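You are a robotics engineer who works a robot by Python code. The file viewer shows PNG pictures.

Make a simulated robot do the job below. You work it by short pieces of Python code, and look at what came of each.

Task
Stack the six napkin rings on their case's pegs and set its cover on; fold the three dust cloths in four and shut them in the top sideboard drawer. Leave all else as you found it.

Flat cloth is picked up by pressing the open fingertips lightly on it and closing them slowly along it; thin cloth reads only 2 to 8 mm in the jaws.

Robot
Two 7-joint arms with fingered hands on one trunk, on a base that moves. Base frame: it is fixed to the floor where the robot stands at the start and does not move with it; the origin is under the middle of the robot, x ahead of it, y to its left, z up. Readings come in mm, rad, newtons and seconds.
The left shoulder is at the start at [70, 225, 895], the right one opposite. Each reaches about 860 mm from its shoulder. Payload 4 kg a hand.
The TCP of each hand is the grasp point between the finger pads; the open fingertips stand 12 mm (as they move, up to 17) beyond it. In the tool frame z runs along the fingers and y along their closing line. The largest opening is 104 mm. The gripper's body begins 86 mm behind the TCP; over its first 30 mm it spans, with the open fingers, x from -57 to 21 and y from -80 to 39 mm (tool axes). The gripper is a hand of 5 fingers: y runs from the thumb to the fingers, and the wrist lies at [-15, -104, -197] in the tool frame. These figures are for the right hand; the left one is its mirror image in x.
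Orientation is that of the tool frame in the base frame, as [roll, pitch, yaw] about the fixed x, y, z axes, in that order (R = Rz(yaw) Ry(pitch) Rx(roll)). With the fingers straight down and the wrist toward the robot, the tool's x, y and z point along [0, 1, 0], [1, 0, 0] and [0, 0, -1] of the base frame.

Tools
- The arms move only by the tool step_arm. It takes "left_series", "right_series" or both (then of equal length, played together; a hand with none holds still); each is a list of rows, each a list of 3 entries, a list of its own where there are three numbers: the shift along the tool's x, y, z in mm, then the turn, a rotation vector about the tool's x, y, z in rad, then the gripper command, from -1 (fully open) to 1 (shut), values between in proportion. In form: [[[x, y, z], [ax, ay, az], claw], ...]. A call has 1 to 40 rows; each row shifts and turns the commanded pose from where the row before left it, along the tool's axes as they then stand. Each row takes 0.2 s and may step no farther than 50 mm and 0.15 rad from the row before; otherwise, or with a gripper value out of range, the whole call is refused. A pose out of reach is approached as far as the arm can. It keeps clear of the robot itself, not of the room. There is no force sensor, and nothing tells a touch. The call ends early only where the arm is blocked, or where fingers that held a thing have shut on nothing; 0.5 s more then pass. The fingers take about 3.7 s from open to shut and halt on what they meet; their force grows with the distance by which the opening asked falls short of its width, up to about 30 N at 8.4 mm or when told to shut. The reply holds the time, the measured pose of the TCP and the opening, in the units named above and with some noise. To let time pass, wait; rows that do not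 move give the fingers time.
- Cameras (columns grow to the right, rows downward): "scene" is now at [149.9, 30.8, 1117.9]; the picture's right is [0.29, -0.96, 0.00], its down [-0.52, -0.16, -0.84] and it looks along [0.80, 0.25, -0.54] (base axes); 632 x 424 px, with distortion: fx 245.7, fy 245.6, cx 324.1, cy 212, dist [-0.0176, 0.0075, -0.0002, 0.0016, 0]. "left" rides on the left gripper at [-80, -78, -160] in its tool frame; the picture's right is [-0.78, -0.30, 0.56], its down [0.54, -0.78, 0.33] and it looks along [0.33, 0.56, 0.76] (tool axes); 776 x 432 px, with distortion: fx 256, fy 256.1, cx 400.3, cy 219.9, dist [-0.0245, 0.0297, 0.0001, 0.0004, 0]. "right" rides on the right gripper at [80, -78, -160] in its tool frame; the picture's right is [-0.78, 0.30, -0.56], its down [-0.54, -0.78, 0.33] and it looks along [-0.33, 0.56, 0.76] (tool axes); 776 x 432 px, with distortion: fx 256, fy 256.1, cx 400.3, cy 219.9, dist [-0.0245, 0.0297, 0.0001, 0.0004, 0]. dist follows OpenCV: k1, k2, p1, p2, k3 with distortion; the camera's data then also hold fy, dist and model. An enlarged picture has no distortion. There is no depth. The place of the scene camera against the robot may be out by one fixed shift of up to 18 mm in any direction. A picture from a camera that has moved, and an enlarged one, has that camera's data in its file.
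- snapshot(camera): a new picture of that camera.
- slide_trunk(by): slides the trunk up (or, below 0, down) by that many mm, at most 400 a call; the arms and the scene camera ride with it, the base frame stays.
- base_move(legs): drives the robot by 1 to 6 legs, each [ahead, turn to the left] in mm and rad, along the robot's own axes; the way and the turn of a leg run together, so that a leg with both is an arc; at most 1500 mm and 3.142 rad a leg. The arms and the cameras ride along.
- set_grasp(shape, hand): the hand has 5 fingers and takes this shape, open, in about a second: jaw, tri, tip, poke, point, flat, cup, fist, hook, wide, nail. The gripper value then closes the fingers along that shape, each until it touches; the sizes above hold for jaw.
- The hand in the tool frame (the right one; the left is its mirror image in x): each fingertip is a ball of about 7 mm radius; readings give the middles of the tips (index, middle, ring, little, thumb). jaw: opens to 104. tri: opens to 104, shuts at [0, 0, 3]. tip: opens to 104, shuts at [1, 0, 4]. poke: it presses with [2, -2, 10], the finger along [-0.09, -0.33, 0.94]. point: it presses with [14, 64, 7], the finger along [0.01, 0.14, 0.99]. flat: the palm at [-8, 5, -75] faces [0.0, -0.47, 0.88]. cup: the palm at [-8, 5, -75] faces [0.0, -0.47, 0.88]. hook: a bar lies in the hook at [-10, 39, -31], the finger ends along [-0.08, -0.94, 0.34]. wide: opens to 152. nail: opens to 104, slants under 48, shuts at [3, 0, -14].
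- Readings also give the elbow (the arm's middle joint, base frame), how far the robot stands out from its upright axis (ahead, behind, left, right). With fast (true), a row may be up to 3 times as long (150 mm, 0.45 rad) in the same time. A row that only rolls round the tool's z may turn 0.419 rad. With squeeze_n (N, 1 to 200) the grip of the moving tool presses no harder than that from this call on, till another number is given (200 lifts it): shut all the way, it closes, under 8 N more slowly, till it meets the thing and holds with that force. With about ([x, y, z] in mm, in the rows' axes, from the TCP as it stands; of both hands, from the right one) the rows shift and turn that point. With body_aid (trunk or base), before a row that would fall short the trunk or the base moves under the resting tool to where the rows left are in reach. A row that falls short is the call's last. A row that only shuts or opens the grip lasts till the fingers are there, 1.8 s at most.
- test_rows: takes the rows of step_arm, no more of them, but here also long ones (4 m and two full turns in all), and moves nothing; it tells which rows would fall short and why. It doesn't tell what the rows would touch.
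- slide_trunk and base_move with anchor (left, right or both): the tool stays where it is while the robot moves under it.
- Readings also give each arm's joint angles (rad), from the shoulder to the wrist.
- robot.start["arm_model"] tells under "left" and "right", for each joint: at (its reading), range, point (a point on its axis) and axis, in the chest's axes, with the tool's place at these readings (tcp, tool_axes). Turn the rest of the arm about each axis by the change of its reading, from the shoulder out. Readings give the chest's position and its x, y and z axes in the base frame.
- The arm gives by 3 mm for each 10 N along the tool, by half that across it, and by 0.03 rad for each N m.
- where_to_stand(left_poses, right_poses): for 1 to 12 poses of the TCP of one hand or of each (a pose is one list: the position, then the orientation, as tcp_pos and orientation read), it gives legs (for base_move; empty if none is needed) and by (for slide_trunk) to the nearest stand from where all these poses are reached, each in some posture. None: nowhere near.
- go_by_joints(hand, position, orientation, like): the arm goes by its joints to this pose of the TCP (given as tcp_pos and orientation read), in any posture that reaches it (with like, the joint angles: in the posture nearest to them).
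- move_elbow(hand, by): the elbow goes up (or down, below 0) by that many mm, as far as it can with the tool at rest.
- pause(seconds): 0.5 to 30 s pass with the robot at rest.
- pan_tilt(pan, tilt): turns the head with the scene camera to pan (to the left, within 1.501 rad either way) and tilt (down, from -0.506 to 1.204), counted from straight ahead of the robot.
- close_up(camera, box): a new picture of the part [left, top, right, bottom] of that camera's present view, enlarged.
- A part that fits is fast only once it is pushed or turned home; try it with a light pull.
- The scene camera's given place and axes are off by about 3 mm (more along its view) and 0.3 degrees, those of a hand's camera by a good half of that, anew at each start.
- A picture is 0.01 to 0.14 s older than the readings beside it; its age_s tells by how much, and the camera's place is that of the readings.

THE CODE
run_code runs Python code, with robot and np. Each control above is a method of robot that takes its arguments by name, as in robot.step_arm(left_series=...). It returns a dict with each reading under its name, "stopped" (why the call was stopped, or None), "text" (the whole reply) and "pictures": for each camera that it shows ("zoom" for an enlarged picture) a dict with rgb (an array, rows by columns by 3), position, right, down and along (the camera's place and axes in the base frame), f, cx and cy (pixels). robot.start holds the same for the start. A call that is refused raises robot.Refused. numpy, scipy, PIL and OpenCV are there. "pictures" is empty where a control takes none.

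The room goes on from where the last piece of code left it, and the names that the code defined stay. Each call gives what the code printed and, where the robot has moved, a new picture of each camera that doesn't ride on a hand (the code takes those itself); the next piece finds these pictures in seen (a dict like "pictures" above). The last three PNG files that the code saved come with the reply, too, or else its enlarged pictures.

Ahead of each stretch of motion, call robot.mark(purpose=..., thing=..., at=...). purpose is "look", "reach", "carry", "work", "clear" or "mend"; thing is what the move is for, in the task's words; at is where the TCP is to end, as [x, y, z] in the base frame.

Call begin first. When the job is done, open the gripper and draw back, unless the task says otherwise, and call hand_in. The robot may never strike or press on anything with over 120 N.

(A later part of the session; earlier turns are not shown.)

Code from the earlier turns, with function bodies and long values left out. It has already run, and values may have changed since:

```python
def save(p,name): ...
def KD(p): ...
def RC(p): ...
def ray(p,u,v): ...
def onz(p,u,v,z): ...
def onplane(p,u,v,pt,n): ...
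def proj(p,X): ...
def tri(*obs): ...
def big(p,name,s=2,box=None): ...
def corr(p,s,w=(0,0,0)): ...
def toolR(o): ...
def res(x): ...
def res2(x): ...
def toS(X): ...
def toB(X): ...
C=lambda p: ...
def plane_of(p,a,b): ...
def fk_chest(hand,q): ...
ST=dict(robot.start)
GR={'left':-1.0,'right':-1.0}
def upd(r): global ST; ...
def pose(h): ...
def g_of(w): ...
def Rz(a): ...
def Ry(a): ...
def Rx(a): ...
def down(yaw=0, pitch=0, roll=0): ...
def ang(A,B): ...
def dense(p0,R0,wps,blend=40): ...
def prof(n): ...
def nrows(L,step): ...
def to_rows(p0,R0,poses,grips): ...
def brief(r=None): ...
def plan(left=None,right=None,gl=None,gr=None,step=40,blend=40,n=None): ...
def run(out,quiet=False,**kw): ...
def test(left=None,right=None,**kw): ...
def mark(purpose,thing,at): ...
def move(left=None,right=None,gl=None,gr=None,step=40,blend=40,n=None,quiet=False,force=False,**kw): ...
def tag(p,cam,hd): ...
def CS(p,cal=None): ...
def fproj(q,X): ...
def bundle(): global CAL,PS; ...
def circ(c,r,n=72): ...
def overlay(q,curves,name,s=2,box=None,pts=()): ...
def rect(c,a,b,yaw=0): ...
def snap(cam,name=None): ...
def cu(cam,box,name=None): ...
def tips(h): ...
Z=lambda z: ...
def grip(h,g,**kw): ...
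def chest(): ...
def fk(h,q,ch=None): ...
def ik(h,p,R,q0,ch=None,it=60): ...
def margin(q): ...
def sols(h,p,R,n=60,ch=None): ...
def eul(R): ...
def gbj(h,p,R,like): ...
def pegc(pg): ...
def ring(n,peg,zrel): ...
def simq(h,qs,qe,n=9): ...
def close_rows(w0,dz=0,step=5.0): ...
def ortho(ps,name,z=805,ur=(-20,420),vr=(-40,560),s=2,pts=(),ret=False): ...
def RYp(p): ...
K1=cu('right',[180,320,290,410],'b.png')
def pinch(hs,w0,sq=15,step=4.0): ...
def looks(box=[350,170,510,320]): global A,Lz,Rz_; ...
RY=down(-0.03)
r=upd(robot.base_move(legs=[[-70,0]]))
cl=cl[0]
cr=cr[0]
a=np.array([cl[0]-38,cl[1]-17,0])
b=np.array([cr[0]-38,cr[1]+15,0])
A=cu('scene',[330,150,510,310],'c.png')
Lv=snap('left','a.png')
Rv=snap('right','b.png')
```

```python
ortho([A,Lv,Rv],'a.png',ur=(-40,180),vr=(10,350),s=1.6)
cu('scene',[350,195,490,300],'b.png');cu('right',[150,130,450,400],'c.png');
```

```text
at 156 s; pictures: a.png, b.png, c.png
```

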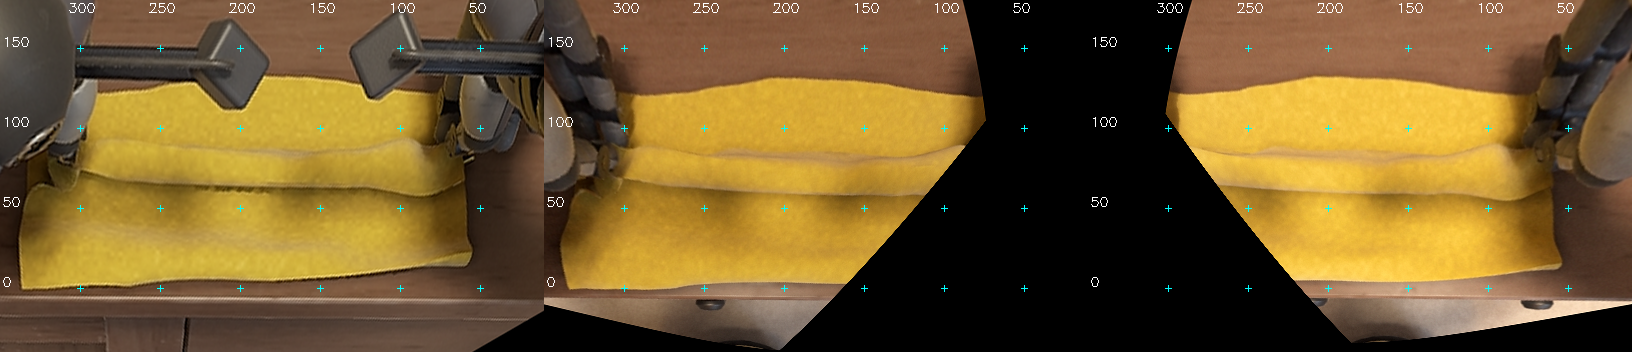

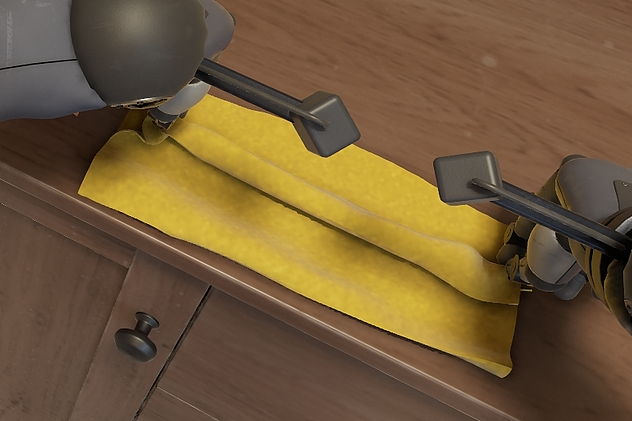

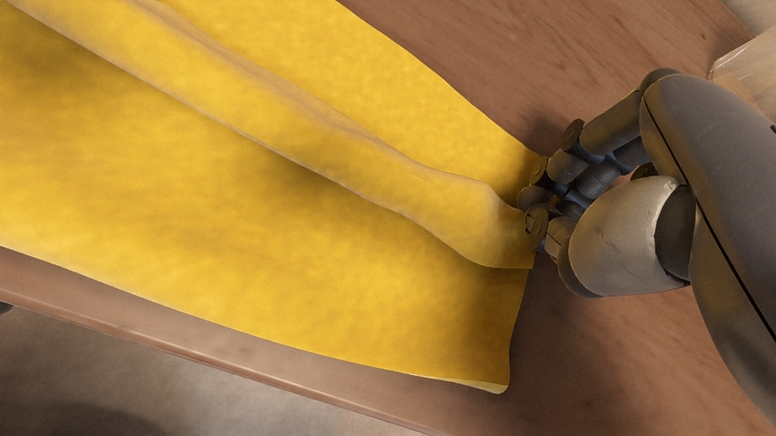

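```python
mark('mend','yellow dust cloth',[225,303,1065])
move(left=[([105,306,900],RY),([160,304,1000],RYp(8)),([225,304,1065],RYp(12))],right=[([105,64,900],RY),([160,60,1000],RYp(8)),([222,60,1065],RYp(12))],step=28)
A=cu('scene',[340,90,520,260],'c.png');Lv=snap('left','a.png');Rv=snap('right','b.png')
```

```text
left [ 225.5  302.7 1065.5] z [ 0.201 -0.004 -0.98 ] y [ 0.979 -0.033  0.201] w 4.2 q [1.089, 0.272, -0.819, 1.566, 0.387, -1.511, 0.74] elb [ -90.  531. 1088.]
right [ 221.7   59.7 1065. ] z [ 0.213 -0.002 -0.977] y [ 0.977 -0.027  0.213] w 3.0 q [1.037, 0.534, -0.763, 1.703, 0.483, -1.487, 0.756] elb [-111. -151. 1089.]
t 159.0 base [-445.1  225.6] 0.011 chest z 1225.1 stopped None
["left joints allow a turn about the tool's z of: [2.094, -1.047]", "right joints allow a turn about the tool's z of: [2.443, -2.443]"]
at 161 s; pictures: scene, c.png, a.png, b.png
```

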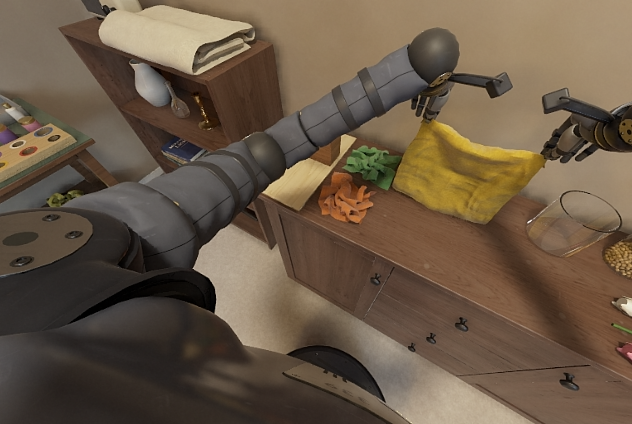

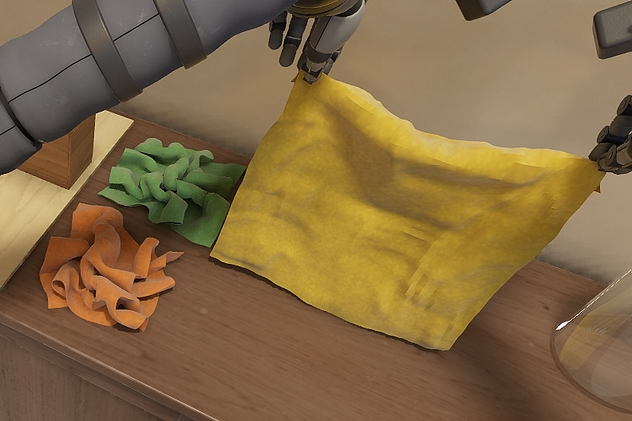

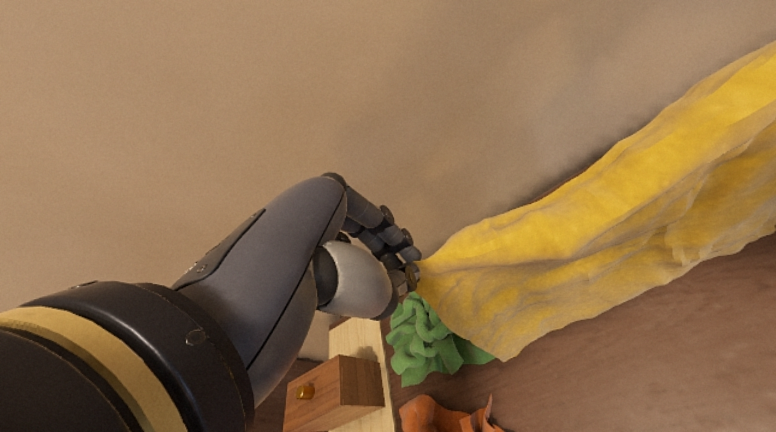

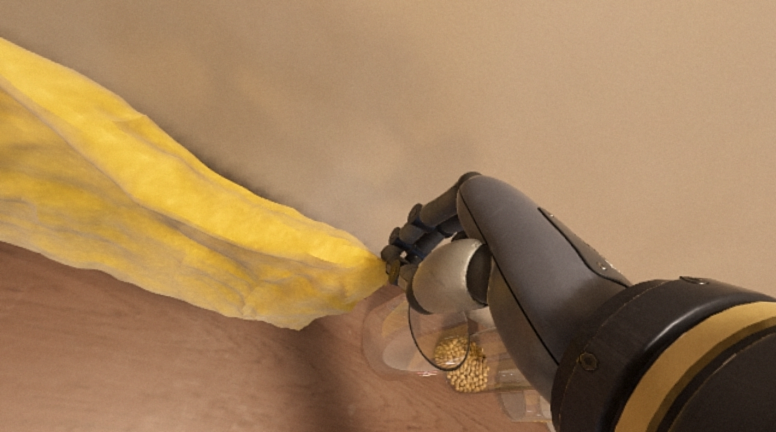

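```python
print(tri((CS(A),209,255),(CS(Lv),505,361)),tri((CS(A),447,350),(CS(Rv),297,329)))
for uv in[(209,255),(330,315),(447,350)]: print(onz(CS(A),*uv,806))
cu('scene',[385,165,505,240],'a.png');cu('right',[220,230,420,350],'b.png');cu('scene',[405,100,565,190],'c.png');
```

```text
(array([207.479, 338.396, 800.168]), [2.1, 2.1]) (array([255.437,  35.494, 752.408]), [2.3, 2.3])
[203.181 339.675 806.   ]
[188.026 181.068 806.   ]
[206.74   52.367 806.   ]
at 162 s; pictures: a.png, b.png, c.png
```

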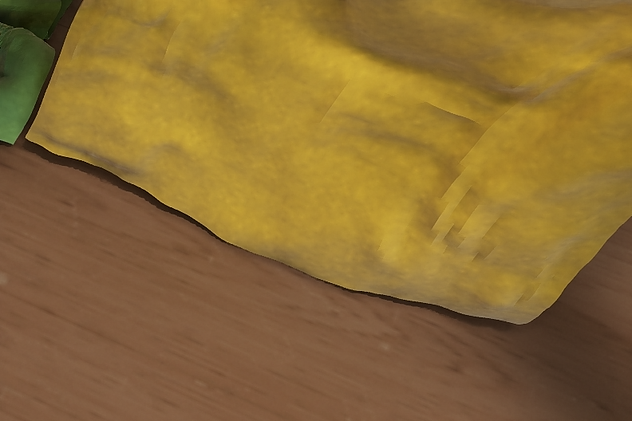

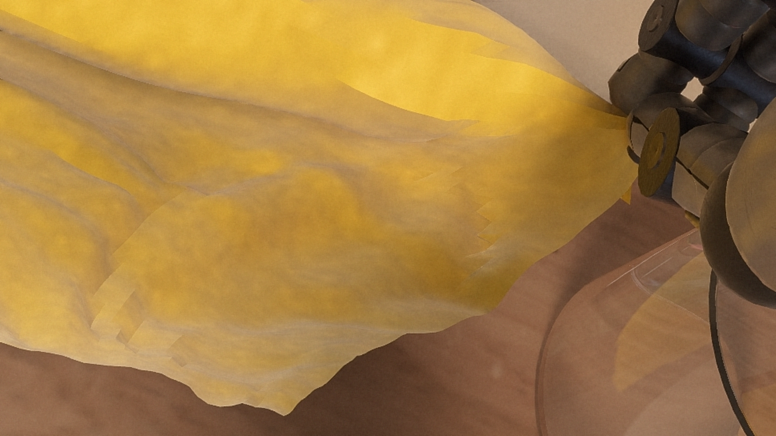

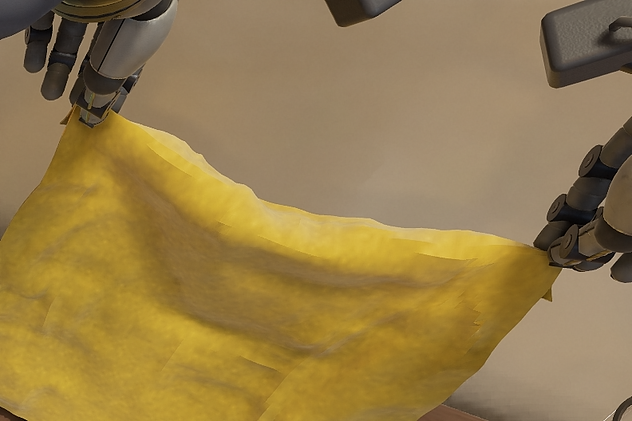

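```python
mark('work','yellow dust cloth',[75,290,940])
move(left=[([245,292,1105],RYp(14))],right=[([242,44,1105],RYp(14))],step=18,quiet=True)
A0=cu('scene',[385,150,525,250],'a.png')
move(left=[([222,292,1068],RYp(12)),([75,292,945],RYp(3))],right=[([219,44,1068],RYp(12)),([72,44,945],RYp(3))],step=18)
A=cu('scene',[340,140,520,300],'c.png');Lv=snap('left');Rv=snap('right')
ortho([A,Lv,Rv],'b.png',ur=(20,280),vr=(0,350),s=1.5)
```

```text
left [ 74.8 292.5 944.4] z [ 0.048 -0.003 -0.999] y [ 0.998 -0.03   0.049] w 4.2 q [0.756, 0.393, -0.929, 2.0, 0.304, -1.682, 0.962] elb [-161.  566. 1008.]
right [ 73.3  44.3 943.7] z [ 0.06   0.    -0.998] y [ 0.998 -0.033  0.06 ] w 3.0 q [0.658, 0.763, -0.792, 2.14, 0.449, -1.546, 0.983] elb [-204. -214. 1037.]
t 168.2 base [-445.1  225.6] 0.011 chest z 1225.4 stopped None
["left joints allow a turn about the tool's z of: [4.014, -0.524]", "right joints allow a turn about the tool's z of: [0.698, -4.014]"]
at 169 s; pictures: scene, a.png, c.png, b.png
```

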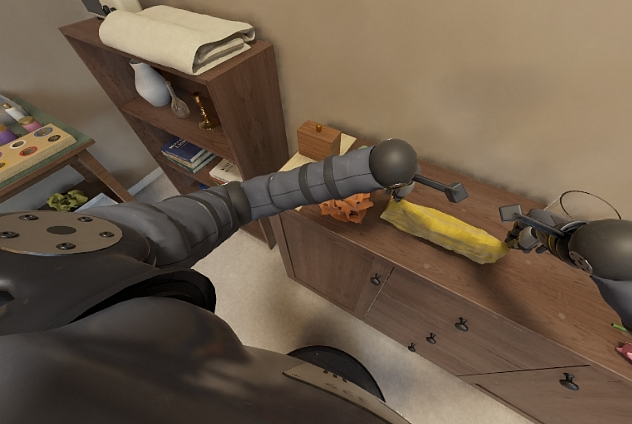

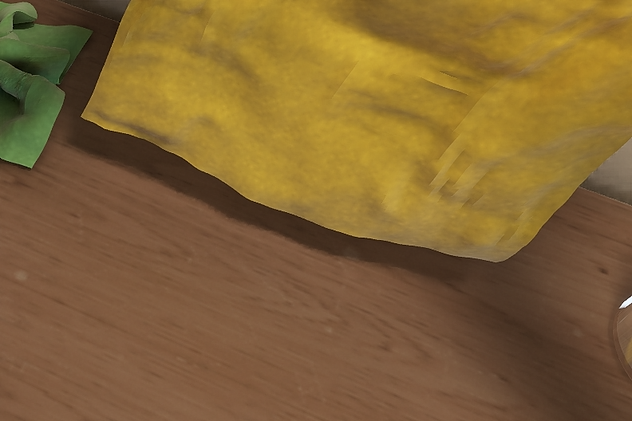

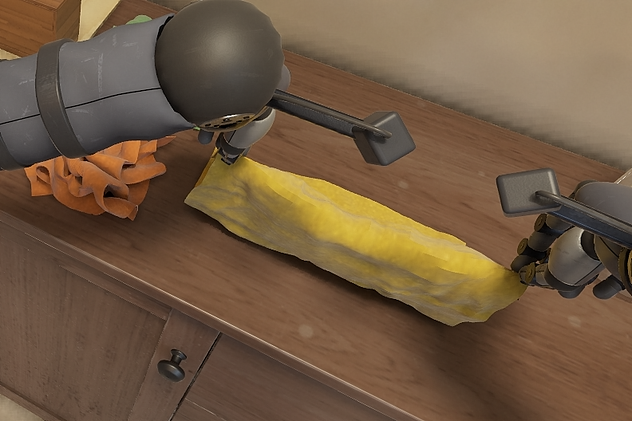

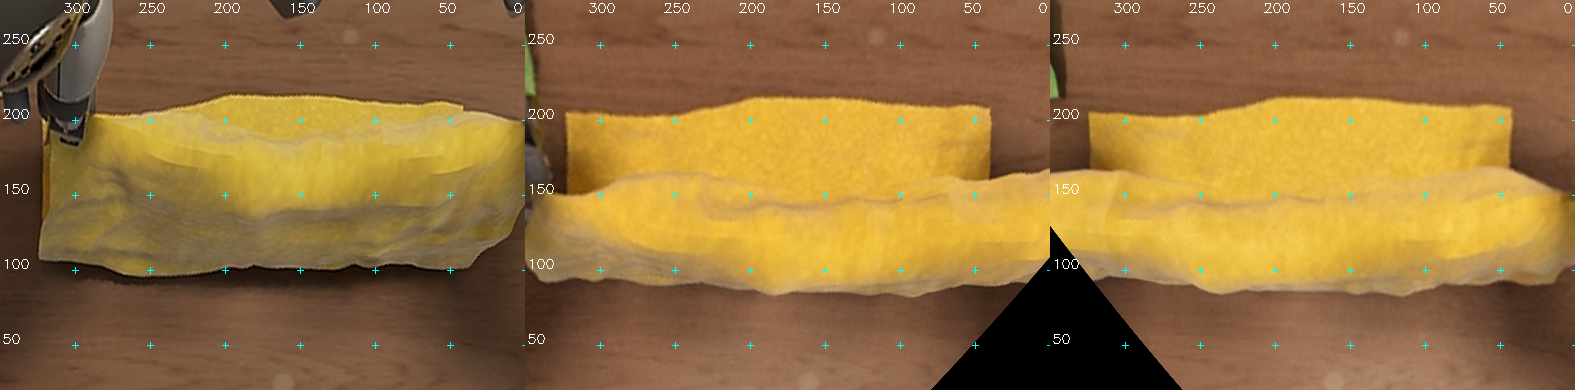

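```python
mark('work','yellow dust cloth',[181,306,817])
pl=[([42,297,912],RY),([112,303,897],RY),([163,306,855],RY),([181,306,817],RY)]
pr=[([43,49,912],RY),([114,55,897],RY),([165,58,855],RY),([184,58,817],RY)]
move(left=pl,right=pr,step=16,blend=12)
A=cu('scene',[340,140,520,300],'c.png');Lv=snap('left');Rv=snap('right')
ortho([A,Lv,Rv],'b.png',ur=(20,280),vr=(0,350),s=1.5)
```

```text
left [181.4 305.3 818.1] z [ 0.002  0.002 -1.   ] y [ 1.    -0.03   0.002] w 4.2 q [0.771, 0.291, -0.974, 1.377, 0.305, -1.196, 0.829] elb [-151.  533. 1003.]
right [184.1  57.6 817.7] z [-0.004 -0.002 -1.   ] y [ 1.    -0.025 -0.004] w 3.0 q [0.712, 0.511, -0.892, 1.477, 0.387, -1.162, 0.806] elb [-166. -143. 1010.]
t 172.3 base [-445.1  225.6] 0.011 chest z 1225.2 stopped None
["left joints allow a turn about the tool's z of: [1.745, -1.571]", "right joints allow a turn about the tool's z of: [1.92, -1.92]"]
at 172 s; pictures: scene, c.png, b.png
```

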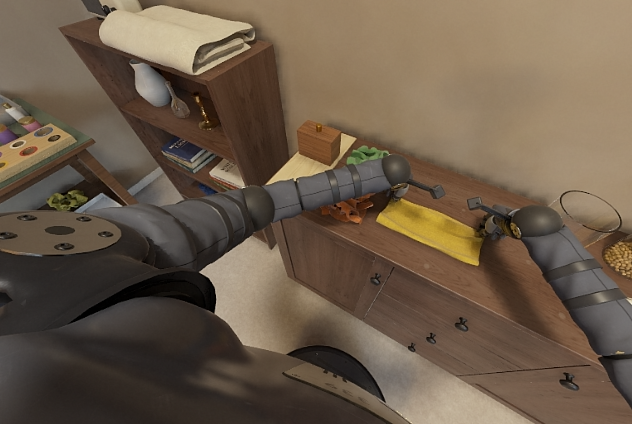

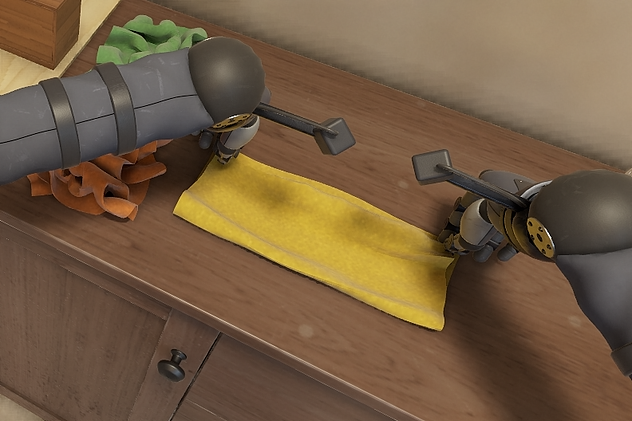

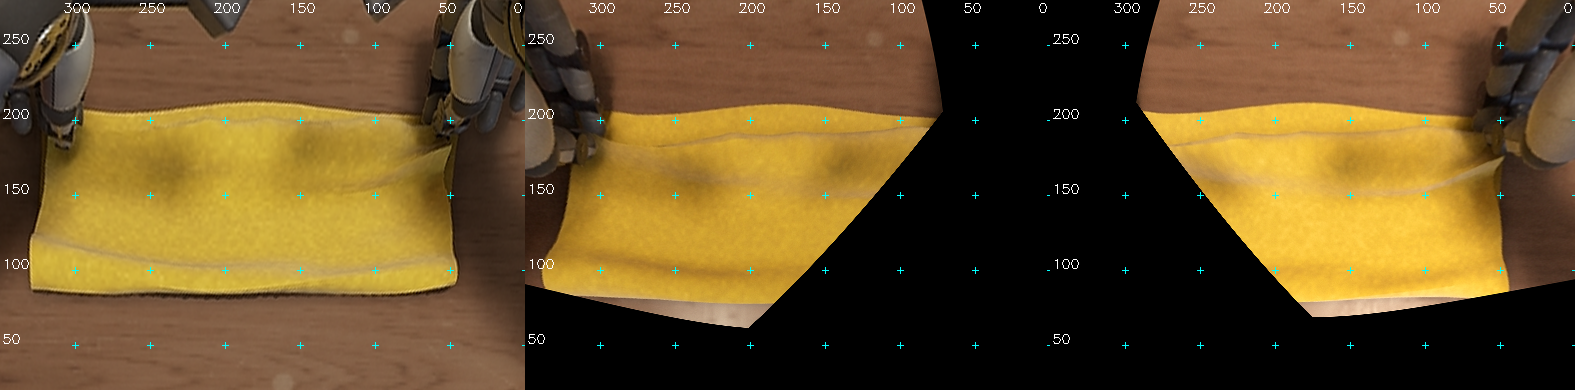

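```python
cu('scene',[368,175,438,235],'a.png');cu('scene',[440,205,510,272],'b.png');cu('right',[100,100,450,430],'c.png');
```

```text
at 172 s; pictures: a.png, b.png, c.png
```

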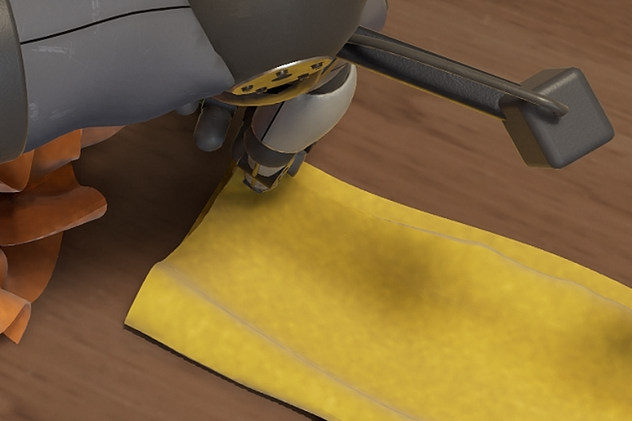

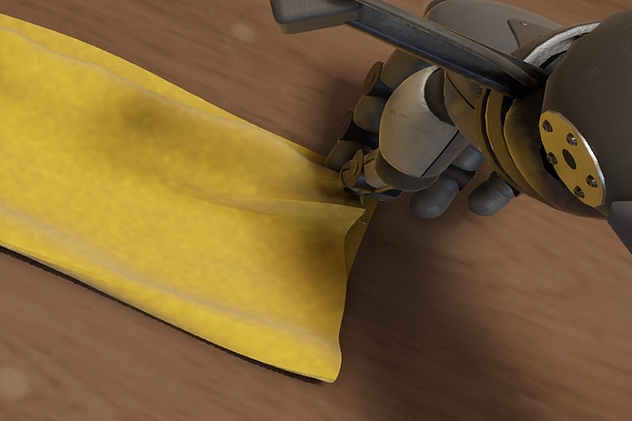

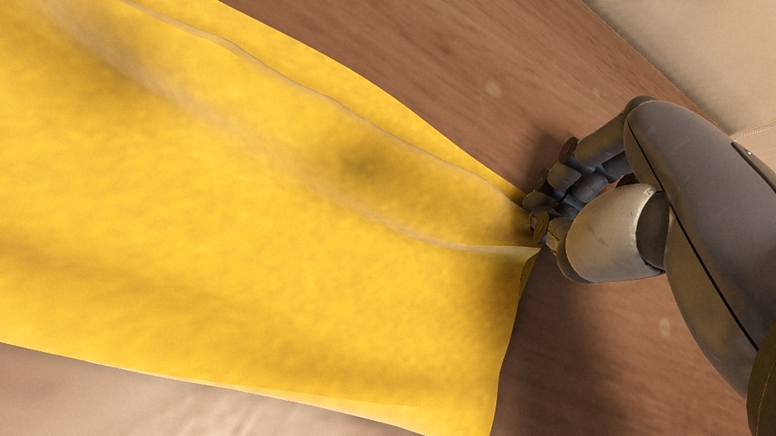

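```python
move(left=[([192,306,816],RY)],right=[([197,58,816],RY)],step=8,quiet=True)
mark('clear','yellow dust cloth',[170,340,930])
rows=[[[0,0,0],[0,0,0],g_of(20)]]
run({'left_series':rows,'right_series':rows},quiet=True)
move(left=[([194,308,860],RY),([150,400,950],down(-0.3))],right=[([199,56,860],RY),([40,-20,890],down(0,0.3))],gl=g_of(36),gr=g_of(55),step=30)
A=cu('scene',[350,160,520,290],'c.png');Lv=snap('left');Rv=snap('right')
ortho([A,Lv,Rv],'b.png',ur=(20,280),vr=(0,350),s=1.5)
```

```text
left [149.7 400.5 949.5] z [ 0.    -0.005 -1.   ] y [ 0.955 -0.296  0.002] w 34.6 q [0.853, 0.648, -0.812, 1.747, 0.761, -1.311, 0.464] elb [-171.  642. 1057.]
right [ 40.4 -19.5 890.7] z [ 0.292 -0.002 -0.956] y [0.956 0.003 0.292] w 54.7 q [0.265, 1.061, -0.756, 2.253, 0.066, -1.089, 1.185] elb [-307. -280. 1062.]
t 176.7 base [-445.1  225.6] 0.011 chest z 1225.2 stopped None
["left joints allow a turn about the tool's z of: [2.443, -1.222]", "right joints allow a turn about the tool's z of: [1.745, -0.873]"]
at 177 s; pictures: scene, c.png, b.png
```

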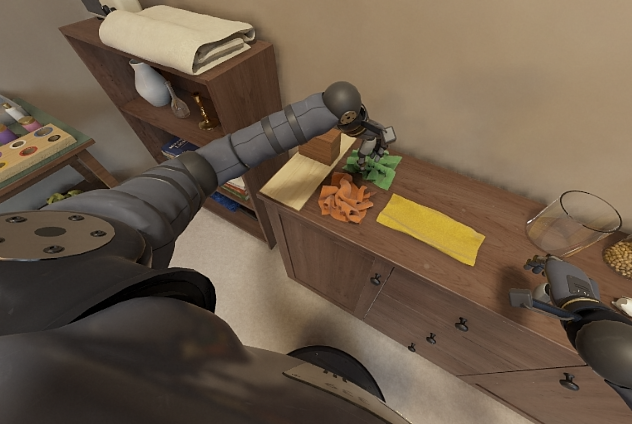

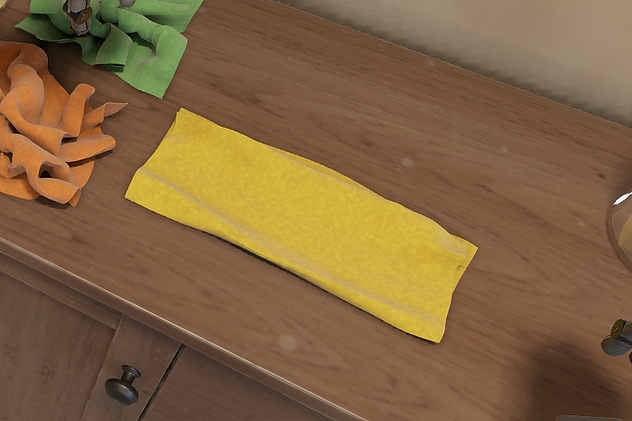

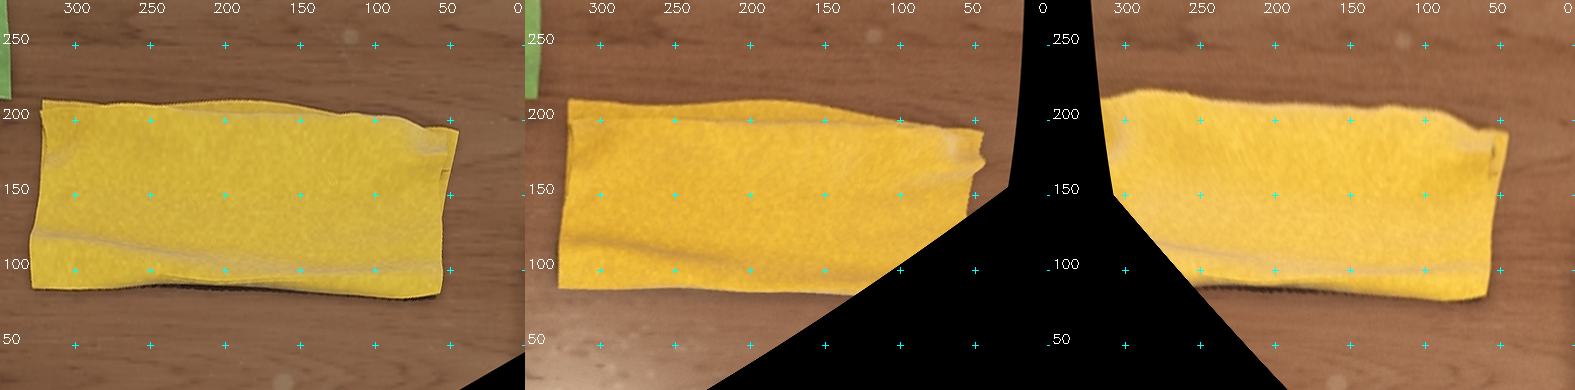

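```python
mark('reach','top drawer knob',[-23,0,661])
r=upd(robot.slide_trunk(by=-45))
RK=down(0,np.radians(77))
move(right=[([-70,-12,845],down(0,np.radians(38))),([-105,-2,730],down(0,np.radians(68))),([-70,0,670],RK)],gr=g_of(52),step=35)
Rv=snap('right','a.png');K2=cu('right',[300,150,520,350],'b.png');A=cu('scene',[420,280,520,370],'c.png')
```

```text
left [150.1 400.2 904.6] z [ 0.    -0.005 -1.   ] y [ 0.955 -0.296  0.002] w 34.6 q [0.852, 0.646, -0.81, 1.742, 0.759, -1.309, 0.463] elb [-170.  641. 1013.]
right [-69.1   0.6 669.4] z [ 0.975 -0.    -0.221] y [ 0.221 -0.005  0.975] w 51.7 q [-0.108, 0.456, -1.002, 1.026, -2.114, -1.578, 2.705] elb [-392. -131.  879.]
t 180.7 base [-445.1  225.6] 0.011 chest z 1181.5 stopped None
["right joints allow a turn about the tool's z of: [0.524, -2.793]"]
at 181 s; pictures: scene, a.png, b.png, c.png
```

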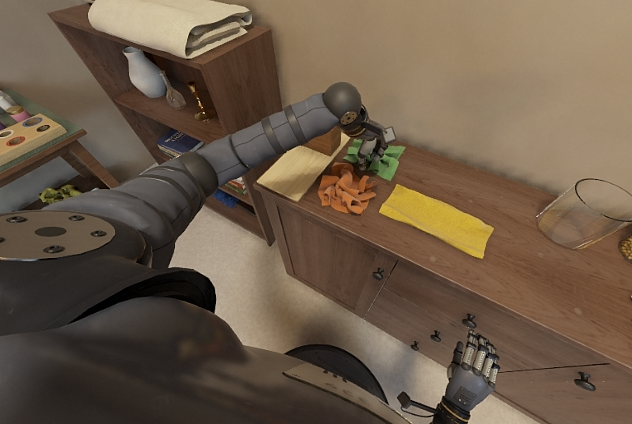

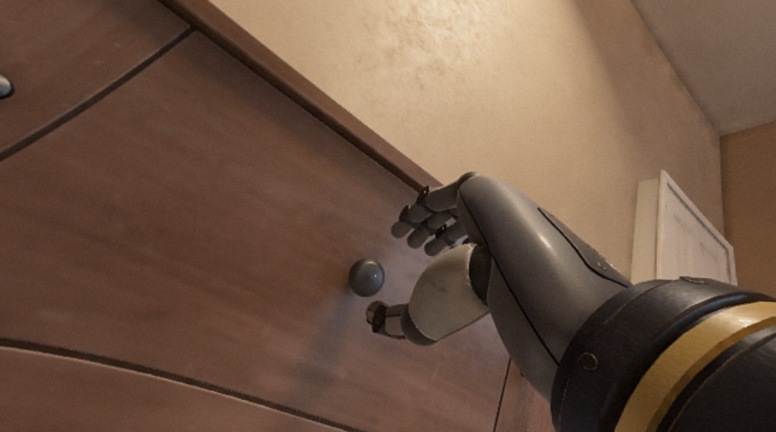

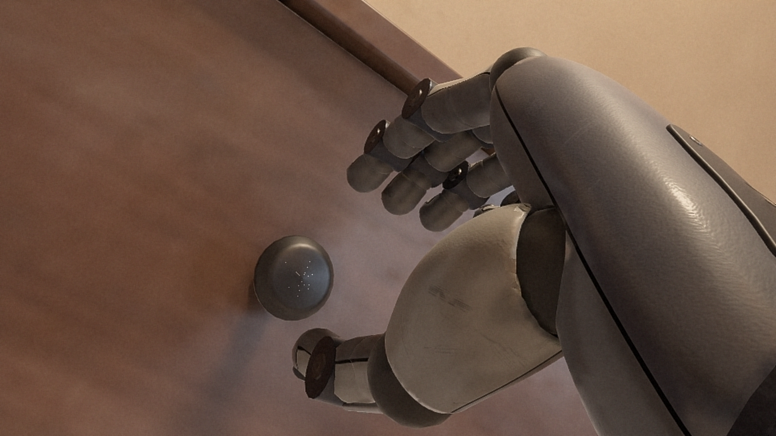

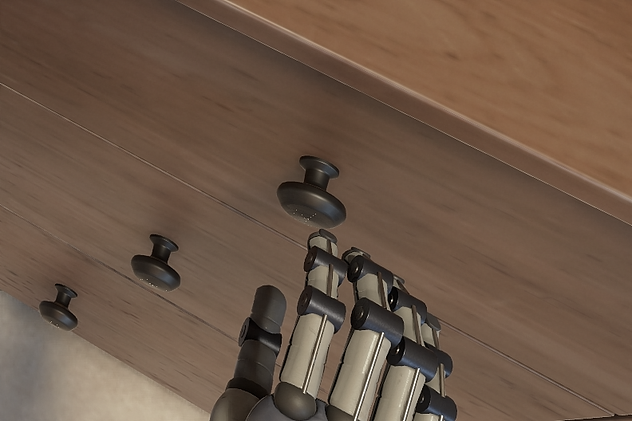

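```python
kn,e=tri((CS(K2),294,278),(CS(A),311.5,203.5),(CS(K1),385,243));print(kn,e)
print(tri((CS(K1),441,142),(CS(A),319,167)))
q=CS(K2);print('dia',np.linalg.norm(kn-q['position'])*83/np.hypot(q['f'],np.hypot(294-q['cx'],278-q['cy'])))
print('face',onplane(CS(A),319,167,[0,kn[1],0],[0,1,0]))
test(right=[(kn+[0,2.5,0],RK),(kn+[-300,2.5,0],RK)])
```

```text
[-20.01   -0.126 660.806] [0.4, 1.0, 0.9]
(array([  1.336,   0.746, 664.678]), [0.4, 0.4])
dia 34.400215254289975
face [  3.069  -0.126 661.621]
11 every row is in reach
right fingertips at the last pose, as now bent (base frame): [[339.0, 20.0, 692.0], [349.0, 6.0, 692.0], [355.0, -9.0, 694.0], [355.0, -29.0, 699.0], [329.0, 6.0, 627.0]]
at 181 s; pictures: scene
```

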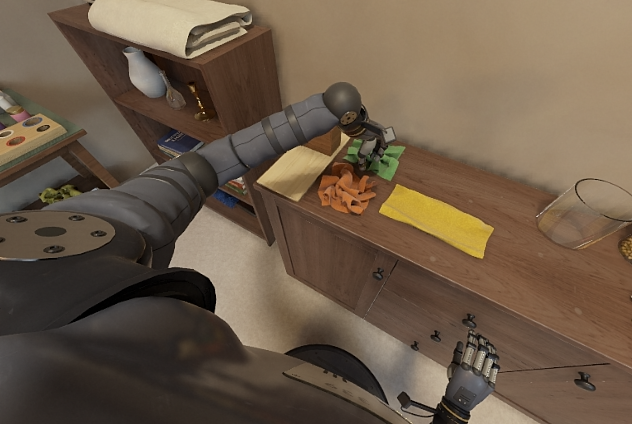

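```python
kp=np.array([-19.5,1.5,661.])
move(right=[(kp,RK)],step=20,quiet=True)
grip('right',1,squeeze_n=200); brief(); print(ST['right_fingertips'])
mark('work','top drawer',kp-[280,0,0])
move(right=[(kp-[110,0,0],RK)],step=14); print(ST['right_fingertips'])
K2=cu('right',[300,150,520,350],'b.png');A=cu('scene',[370,240,632,424],'c.png')
```

```text
left [150.9 400.6 903.9] z [-0.001 -0.007 -1.   ] y [ 0.956 -0.295  0.002] w 34.6 q [0.852, 0.646, -0.81, 1.742, 0.759, -1.309, 0.463] elb [-170.  641. 1012.]
right [-17.9   1.6 658.2] z [ 0.972 -0.003 -0.237] y [0.237 0.001 0.972] w 23.2 q [0.003, 0.401, -1.0, 0.901, -2.091, -1.515, 2.756] elb [-358. -113.  871.]
t 183.7 base [-445.   225.5] 0.011 chest z 1181.4 stopped None
[[6.4, 17.8, 4.1], [-11.2, 17.9, 2.4], [-26.7, 14.2, 1.1], [-43.1, 16.2, -12.8], [0.5, -18.8, 1.8]]
left [152.6 400.4 902.7] z [-0.002 -0.007 -1.   ] y [ 0.955 -0.296  0.   ] w 34.6 q [0.852, 0.646, -0.81, 1.742, 0.759, -1.309, 0.463] elb [-170.  641. 1013.]
right [-121.     2.3  658. ] z [ 0.972  0.002 -0.233] y [0.233 0.007 0.972] w 20.5 q [-0.182, 0.456, -1.042, 1.009, -2.128, -1.67, 2.693] elb [-415. -130.  881.]
t 186.2 base [-445.1  225.6] 0.011 chest z 1181.5 stopped None
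["right joints allow a turn about the tool's z of: [0.349, -2.967]"]
[[6.9, 19.1, 3.8], [-11.1, 17.6, 4.0], [-26.7, 14.2, 1.1], [-43.1, 16.2, -12.8], [0.5, -18.8, 1.8]]
at 186 s; pictures: scene, b.png, c.png
```

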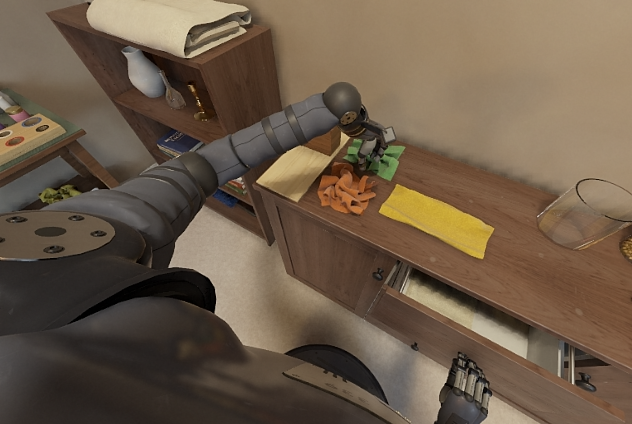

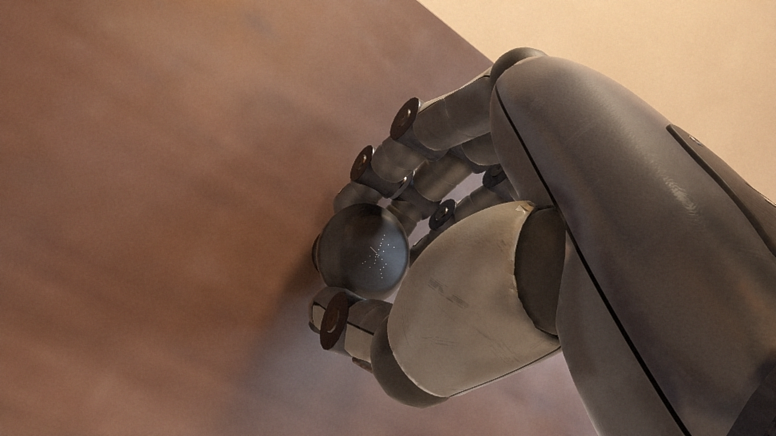

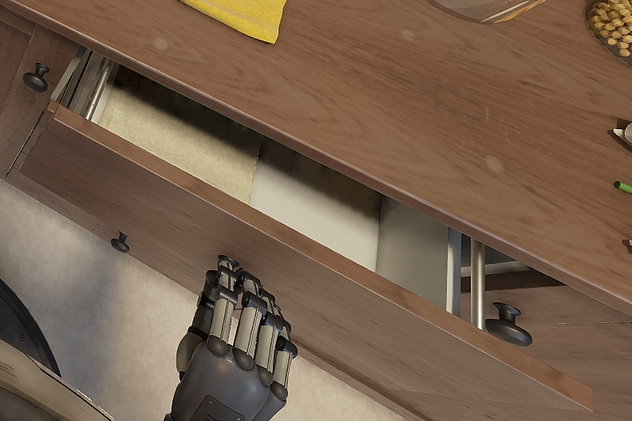

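```python
def shift(h,d,step=14,quiet=False):
    p,R=pose(h); d=np.array(d,float); n=nrows(np.linalg.norm(d),step); f=np.diff(np.concatenate([[0],prof(n)]))
    return run({h+'_series':[[[float(x) for x in R.T@d*a],[0,0,0],GR[h]] for a in f]},quiet)
shift('right',[-140,0,0]); print(ST['right_fingertips'])
A=cu('scene',[330,240,600,424],'c.png')
```

```text
left [152.1 400.8 902.9] z [-0.002 -0.007 -1.   ] y [ 0.955 -0.296  0.   ] w 34.6 q [0.852, 0.646, -0.81, 1.742, 0.759, -1.309, 0.463] elb [-170.  641. 1012.]
right [-260.5    3.8  657.1] z [ 0.973  0.002 -0.23 ] y [0.23  0.007 0.973] w 20.5 q [-0.377, 0.424, -1.105, 0.925, -2.187, -1.93, 2.69] elb [-474. -121.  892.]
t 189.1 base [-445.1  225.6] 0.011 chest z 1181.5 stopped None
["right joints allow a turn about the tool's z of: [0.349, -2.443]"]
[[6.9, 19.1, 3.8], [-11.1, 17.6, 4.0], [-26.7, 14.2, 1.1], [-43.1, 16.2, -12.8], [0.3, -18.8, 1.4]]
at 189 s; pictures: scene, c.png
```

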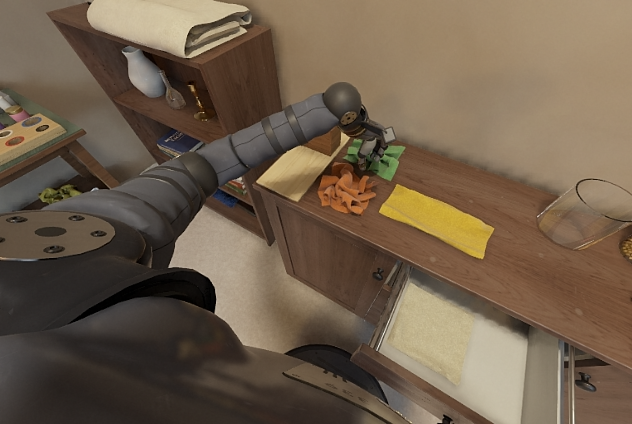

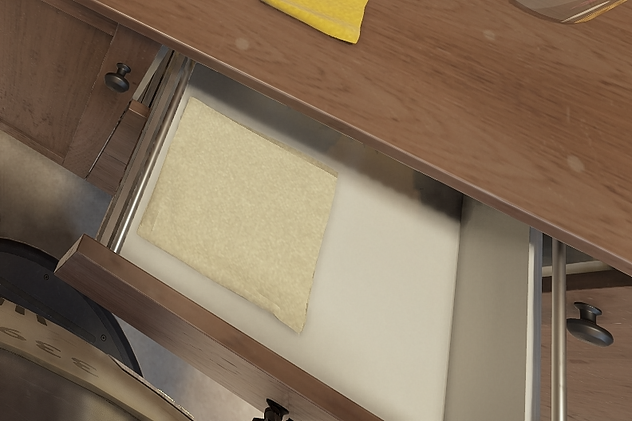

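```python
qA=CS(A);D1=A
Lv=snap('left','a.png')
for z in (550,565,580):
    print(z,'beige',[onz(qA,*uv,z).round() for uv in[(190,97),(338,174),(300,334),(137,235)]],'floor right edge',[onz(qA,*uv,z).round() for uv in[(463,197),(443,418)]])
print('front panel', [onplane(qA,*uv,[-239,0,0],[1,0,0]).round() for uv in[(54,273),(300,410)]],[onz(qA,*uv,770).round() for uv in[(54,273),(84,234),(383,420)]])
for v in(-195,-205,-215): print(v,'side top',[onplane(qA,*uv,[0,v,0],[0,1,0]).round() for uv in[(530,230),(526,418)]],'rail',[onplane(qA,*uv,[0,v,0],[0,1,0]).round() for uv in[(558,242),(559,418)]],'Lrail',[onplane(qA,*uv,[0,-v,0],[0,1,0]).round() for uv in[(191,62),(116,252)]])
cu('scene',[340,255,480,390],'b.png');
```

```text
550 beige [array([ 64., 156., 550.]), array([ 62., -53., 550.]), array([-146.,  -48.,  550.]), array([-144.,  157.,  550.])] floor right edge [array([ 115., -203.,  550.]), array([-144., -201.,  550.])]
565 beige [array([ 57., 158., 565.]), array([ 55., -47., 565.]), array([-149.,  -42.,  565.]), array([-148.,  159.,  565.])] floor right edge [array([ 107., -194.,  565.]), array([-148., -192.,  565.])]
580 beige [array([ 50., 160., 580.]), array([ 47., -41., 580.]), array([-153.,  -36.,  580.]), array([-151.,  161.,  580.])] floor right edge [array([  99., -186.,  580.]), array([-151., -183.,  580.])]
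front panel [array([-239.,  232.,  584.]), array([-239.,    6.,  719.])] [array([-260.,  240.,  770.]), array([-218.,  229.,  770.]), array([-219.,  -32.,  770.])]
-195 side top [array([  45., -195.,  677.]), array([-134., -195.,  675.])] rail [array([  27., -195.,  713.]), array([-130., -195.,  712.])] Lrail [array([  9., 195., 747.]), array([-212.,  195.,  745.])]
-205 side top [array([  53., -205.,  662.]), array([-130., -205.,  661.])] rail [array([  35., -205.,  699.]), array([-126., -205.,  698.])] Lrail [array([-39., 205., 833.]), array([-228.,  205.,  832.])]
-215 side top [array([  61., -215.,  647.]), array([-126., -215.,  646.])] rail [array([  42., -215.,  685.]), array([-122., -215.,  684.])] Lrail [array([-87., 215., 920.]), array([-245.,  215.,  919.])]
at 189 s; pictures: a.png, b.png
```

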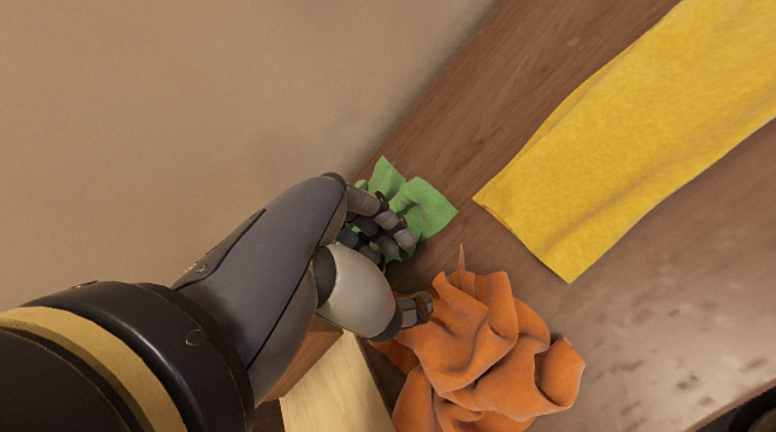

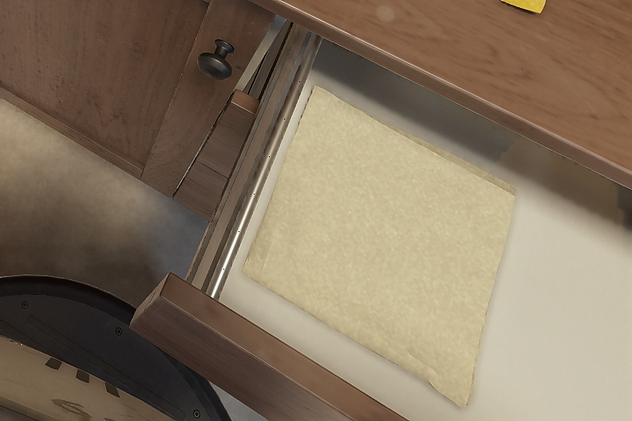

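```python
p,R=pose('right')
test(right=[(p+[-65,0,0],R)],step=10)
test(right=[(p+[-65,0,0],down(0,np.radians(70)))],step=10)
```

```text
9 every row is in reach
right fingertips at the last pose, as now bent (base frame): [[323.0, 9.0, 677.0], [334.0, -6.0, 676.0], [340.0, -21.0, 673.0], [339.0, -41.0, 677.0], [319.0, -2.0, 640.0]]
9 every row is in reach
right fingertips at the last pose, as now bent (base frame): [[325.0, 10.0, 676.0], [335.0, -5.0, 675.0], [341.0, -20.0, 672.0], [341.0, -40.0, 678.0], [316.0, -3.0, 640.0]]
at 189 s; pictures: scene
```

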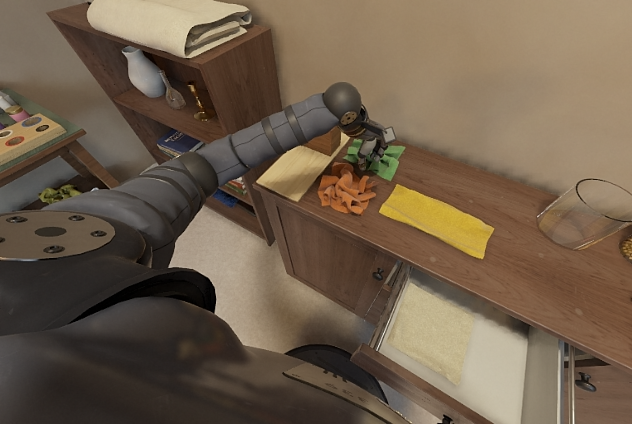

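```python
for d in(25,30):
    p0=pose('right')[0]; r=shift('right',[-d,0,0],step=9,quiet=True); p1=pose('right')[0]; print(p1,p1-p0,ST['right_width'],r['stopped'])
    if p0[0]-p1[0]<d-5: break
brief()
```

```text
[-285.736    3.874  656.7  ] [-25.191   0.079  -0.4  ] 20.5 None
[-316.054    4.154  656.6  ] [-30.319   0.28   -0.1  ] 20.5 None
left [152.  400.8 902.8] z [-0.002 -0.007 -1.   ] y [ 0.955 -0.296  0.   ] w 34.6 q [0.853, 0.646, -0.81, 1.744, 0.761, -1.311, 0.463] elb [-170.  641. 1012.]
right [-316.1    4.2  656.6] z [ 0.973  0.004 -0.23 ] y [0.23  0.007 0.973] w 20.5 q [-0.517, 0.333, -0.895, 0.824, -2.377, -1.977, 2.782] elb [-515.  -96.  899.]
t 191.6 base [-445.1  225.6] 0.011 chest z 1180.5 stopped None
at 192 s; pictures: scene
```

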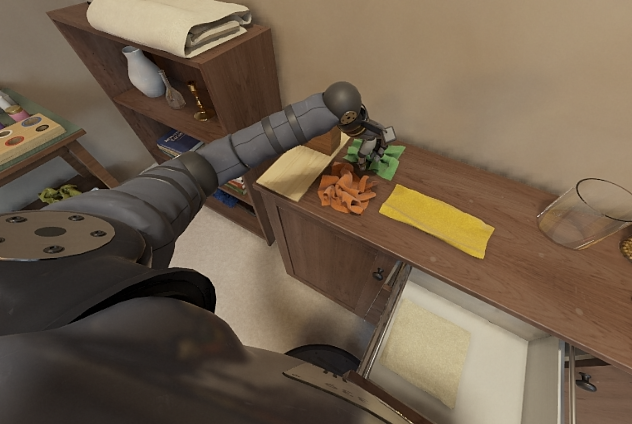

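```python
RL9=down(-np.pi/2); RR9=down(np.pi/2)
d=np.radians
wr=[([-350,0,660],down(0,d(75))),([-355,-60,800],down(0,d(58))),([-270,-130,865],down(0,d(42))),([-60,-90,900],down(0.35,d(15))),([120,60,910],down(1.1,0)),([192,185,880],RR9)]
o=plan(right=wr,step=40); print(len(o['right_series'])); print(robot.test_rows(**o)['text'])
def pl_(p,R): return [float(x) for x in toB(p)]+eul(R)
for zz,vv in[(812,188),(940,-170),(720,-170),(590,-60),(590,150)]:
    uu=(97,192) if zz==812 else (-165,-70)
    print(zz,vv,robot.where_to_stand(left_poses=[pl_([uu[0],vv,zz],RL9)],right_poses=[pl_([uu[1],vv,zz],RR9)])['text'])
```

```text
26
right hand would fall short: row 12, 13, 14 (row 12: joint 4 at its end (1 is at the shoulder); short by 10.0 mm and 0.035 rad; another posture of the arm reaches the last pose; with body_aid the robot looks for a place from which the rows are in reach)
right fingertips at the last pose, as now bent (base frame): [[620.0, 455.0, 887.0], [636.0, 463.0, 888.0], [652.0, 469.0, 891.0], [663.0, 480.0, 904.0], [647.0, 427.0, 889.0]]
812 188 legs: [[75.0, 0.0]]
by: -100.0
940 -170 legs: [[0.0, -1.571], [150.0, 0.0], [0.0, 1.571]]
by: 0.0
720 -170 legs: [[0.0, -1.571], [150.0, 0.0], [0.0, 1.571]]
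by: 0.0
590 -60 legs: []
by: -200.0
590 150 legs: []
by: 0.0
at 192 s; pictures: scene
```

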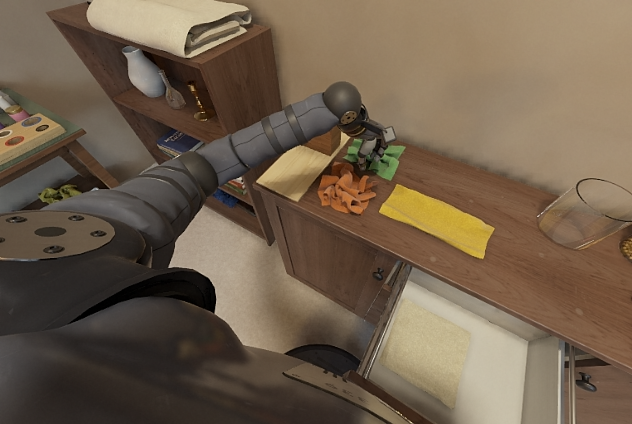

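```python
wr=[([-352,0,660],down(0,d(75))),([-355,-70,800],down(0,d(58))),([-270,-185,860],down(0,d(42))),([-50,-140,890],down(0.35,d(15))),([110,40,910],down(1.0,0)),([185,150,880],down(1.45))]
o=plan(right=wr,step=40); print(len(o['right_series'])); print(robot.test_rows(**o)['text'])
for h,p,R,q0 in[('left',[97,191,812],RL9,[.8,.5,-1,1.5,1.3,-1.1,-.8]),('right',[192,185,812],RR9,[.8,.5,-1,1.5,1.3,-1.1,-.8]),('left',[-165,170,700],RL9,[.8,.5,-1,1.5,1.3,-1.1,-.8]),('right',[-70,170,700],RR9,[.8,.5,-1,1.5,1.3,-1.1,-.8]),('left',[-165,70,595],RL9,[.8,.5,-1,1.5,1.3,-1.1,-.8]),('right',[-70,70,595],RR9,[.8,.5,-1,1.5,1.3,-1.1,-.8]),('left',[-165,-50,595],RL9,[.8,.5,-1,1.5,1.3,-1.1,-.8]),('left',[-165,170,940],RL9,[.8,.5,-1,1.5,1.3,-1.1,-.8]),('right',[-70,170,940],RR9,[.8,.5,-1,1.5,1.3,-1.1,-.8])]:
    q,e=ik(h,np.array(p,float),R,q0); print(h,p,q.round(2),round(e,4),round(margin(q),2),fk(h,q)[2][3].round())
```

```text
26
right hand would fall short: row 24, 25, 26 (row 24: joint 1, 2 at its end (1 is at the shoulder); short by 29.0 mm and 0.087 rad; another posture of the arm reaches the last pose; with body_aid the robot looks for a place from which the rows are in reach)
right fingertips at the last pose, as now bent (base frame): [[636.0, 424.0, 887.0], [653.0, 431.0, 887.0], [669.0, 435.0, 890.0], [682.0, 444.0, 904.0], [660.0, 393.0, 889.0]]
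left [97, 191, 812] [ 0.94  0.22 -1.05  1.25  1.33 -1.2  -0.82] 0.0 0.62 [-112.  510.  995.]
right [192, 185, 812] [ 1.08  0.21 -0.99  0.79  1.51 -1.26 -1.21] 0.0 0.61 [ -76.  -45. 1035.]
left [-165, 170, 700] [ 0.43  0.42 -1.3   1.9   0.73 -0.99 -0.34] 0.0 0.61 [-246.  570.  902.]
right [-70, 170, 700] [ 0.49  0.66 -1.1   1.81  1.14 -0.94 -0.72] 0.0 0.71 [-232. -186.  945.]
left [-165, 70, 595] [ 0.4   0.07 -1.4   1.33  0.68 -0.75 -0.44] 0.0 0.47 [-246.  457.  877.]
right [-70, 70, 595] [ 0.34  0.73 -1.04  1.47  1.43 -0.79 -1.27] 0.0 1.04 [-269. -204.  941.]
left [-165, -50, 595] [ 0.46 -0.32 -1.45  0.85  0.72 -0.65 -0.46] 0.0001 0.08 [-240.  329.  906.]
left [-165, 170, 940] [ 0.88  0.32 -1.13  2.32  1.07 -1.48  0.12] 0.0 0.19 [-130.  543.  983.]
right [-70, 170, 940] [ 0.86  0.72 -0.91  2.21  1.41 -1.36 -0.3 ] 0.0 0.3 [-162. -202. 1022.]
at 192 s; pictures: scene
```

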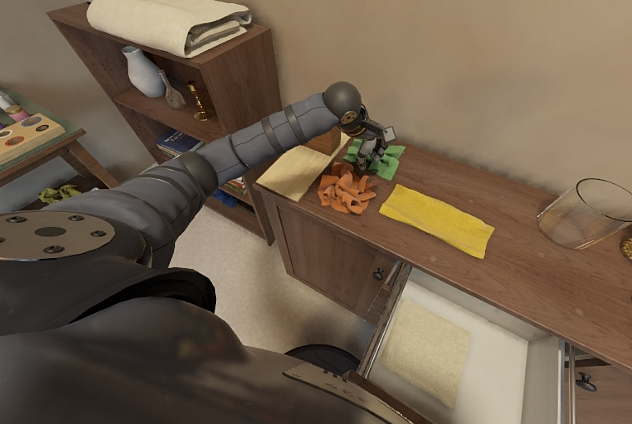

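```python
for wr in ([([-352,0,660],down(0,d(75))),([-352,0,835],down(0,d(62))),([-150,0,850],down(0,d(55))),([10,20,875],down(0.1,d(35))),([110,60,900],down(0.8,d(12))),([185,150,880],down(1.45))],
 [([-352,0,660],down(0,d(75))),([-350,-30,830],down(0,d(50))),([-150,-30,835],down(0,d(48))),([20,0,870],down(0.2,d(30))),([120,60,900],down(0.9,d(10))),([185,150,880],down(1.45))]):
    o=plan(right=wr,step=40,blend=30); print(len(o['right_series'])); print(robot.test_rows(**o)['text'])
```

```text
29
every row is in reach
right fingertips at the last pose, as now bent (base frame): [[636.0, 424.0, 887.0], [653.0, 431.0, 887.0], [669.0, 435.0, 890.0], [682.0, 444.0, 903.0], [660.0, 393.0, 889.0]]
28
every row is in reach
right fingertips at the last pose, as now bent (base frame): [[636.0, 424.0, 887.0], [653.0, 431.0, 887.0], [669.0, 435.0, 890.0], [682.0, 444.0, 904.0], [659.0, 394.0, 889.0]]
at 192 s; pictures: scene
```

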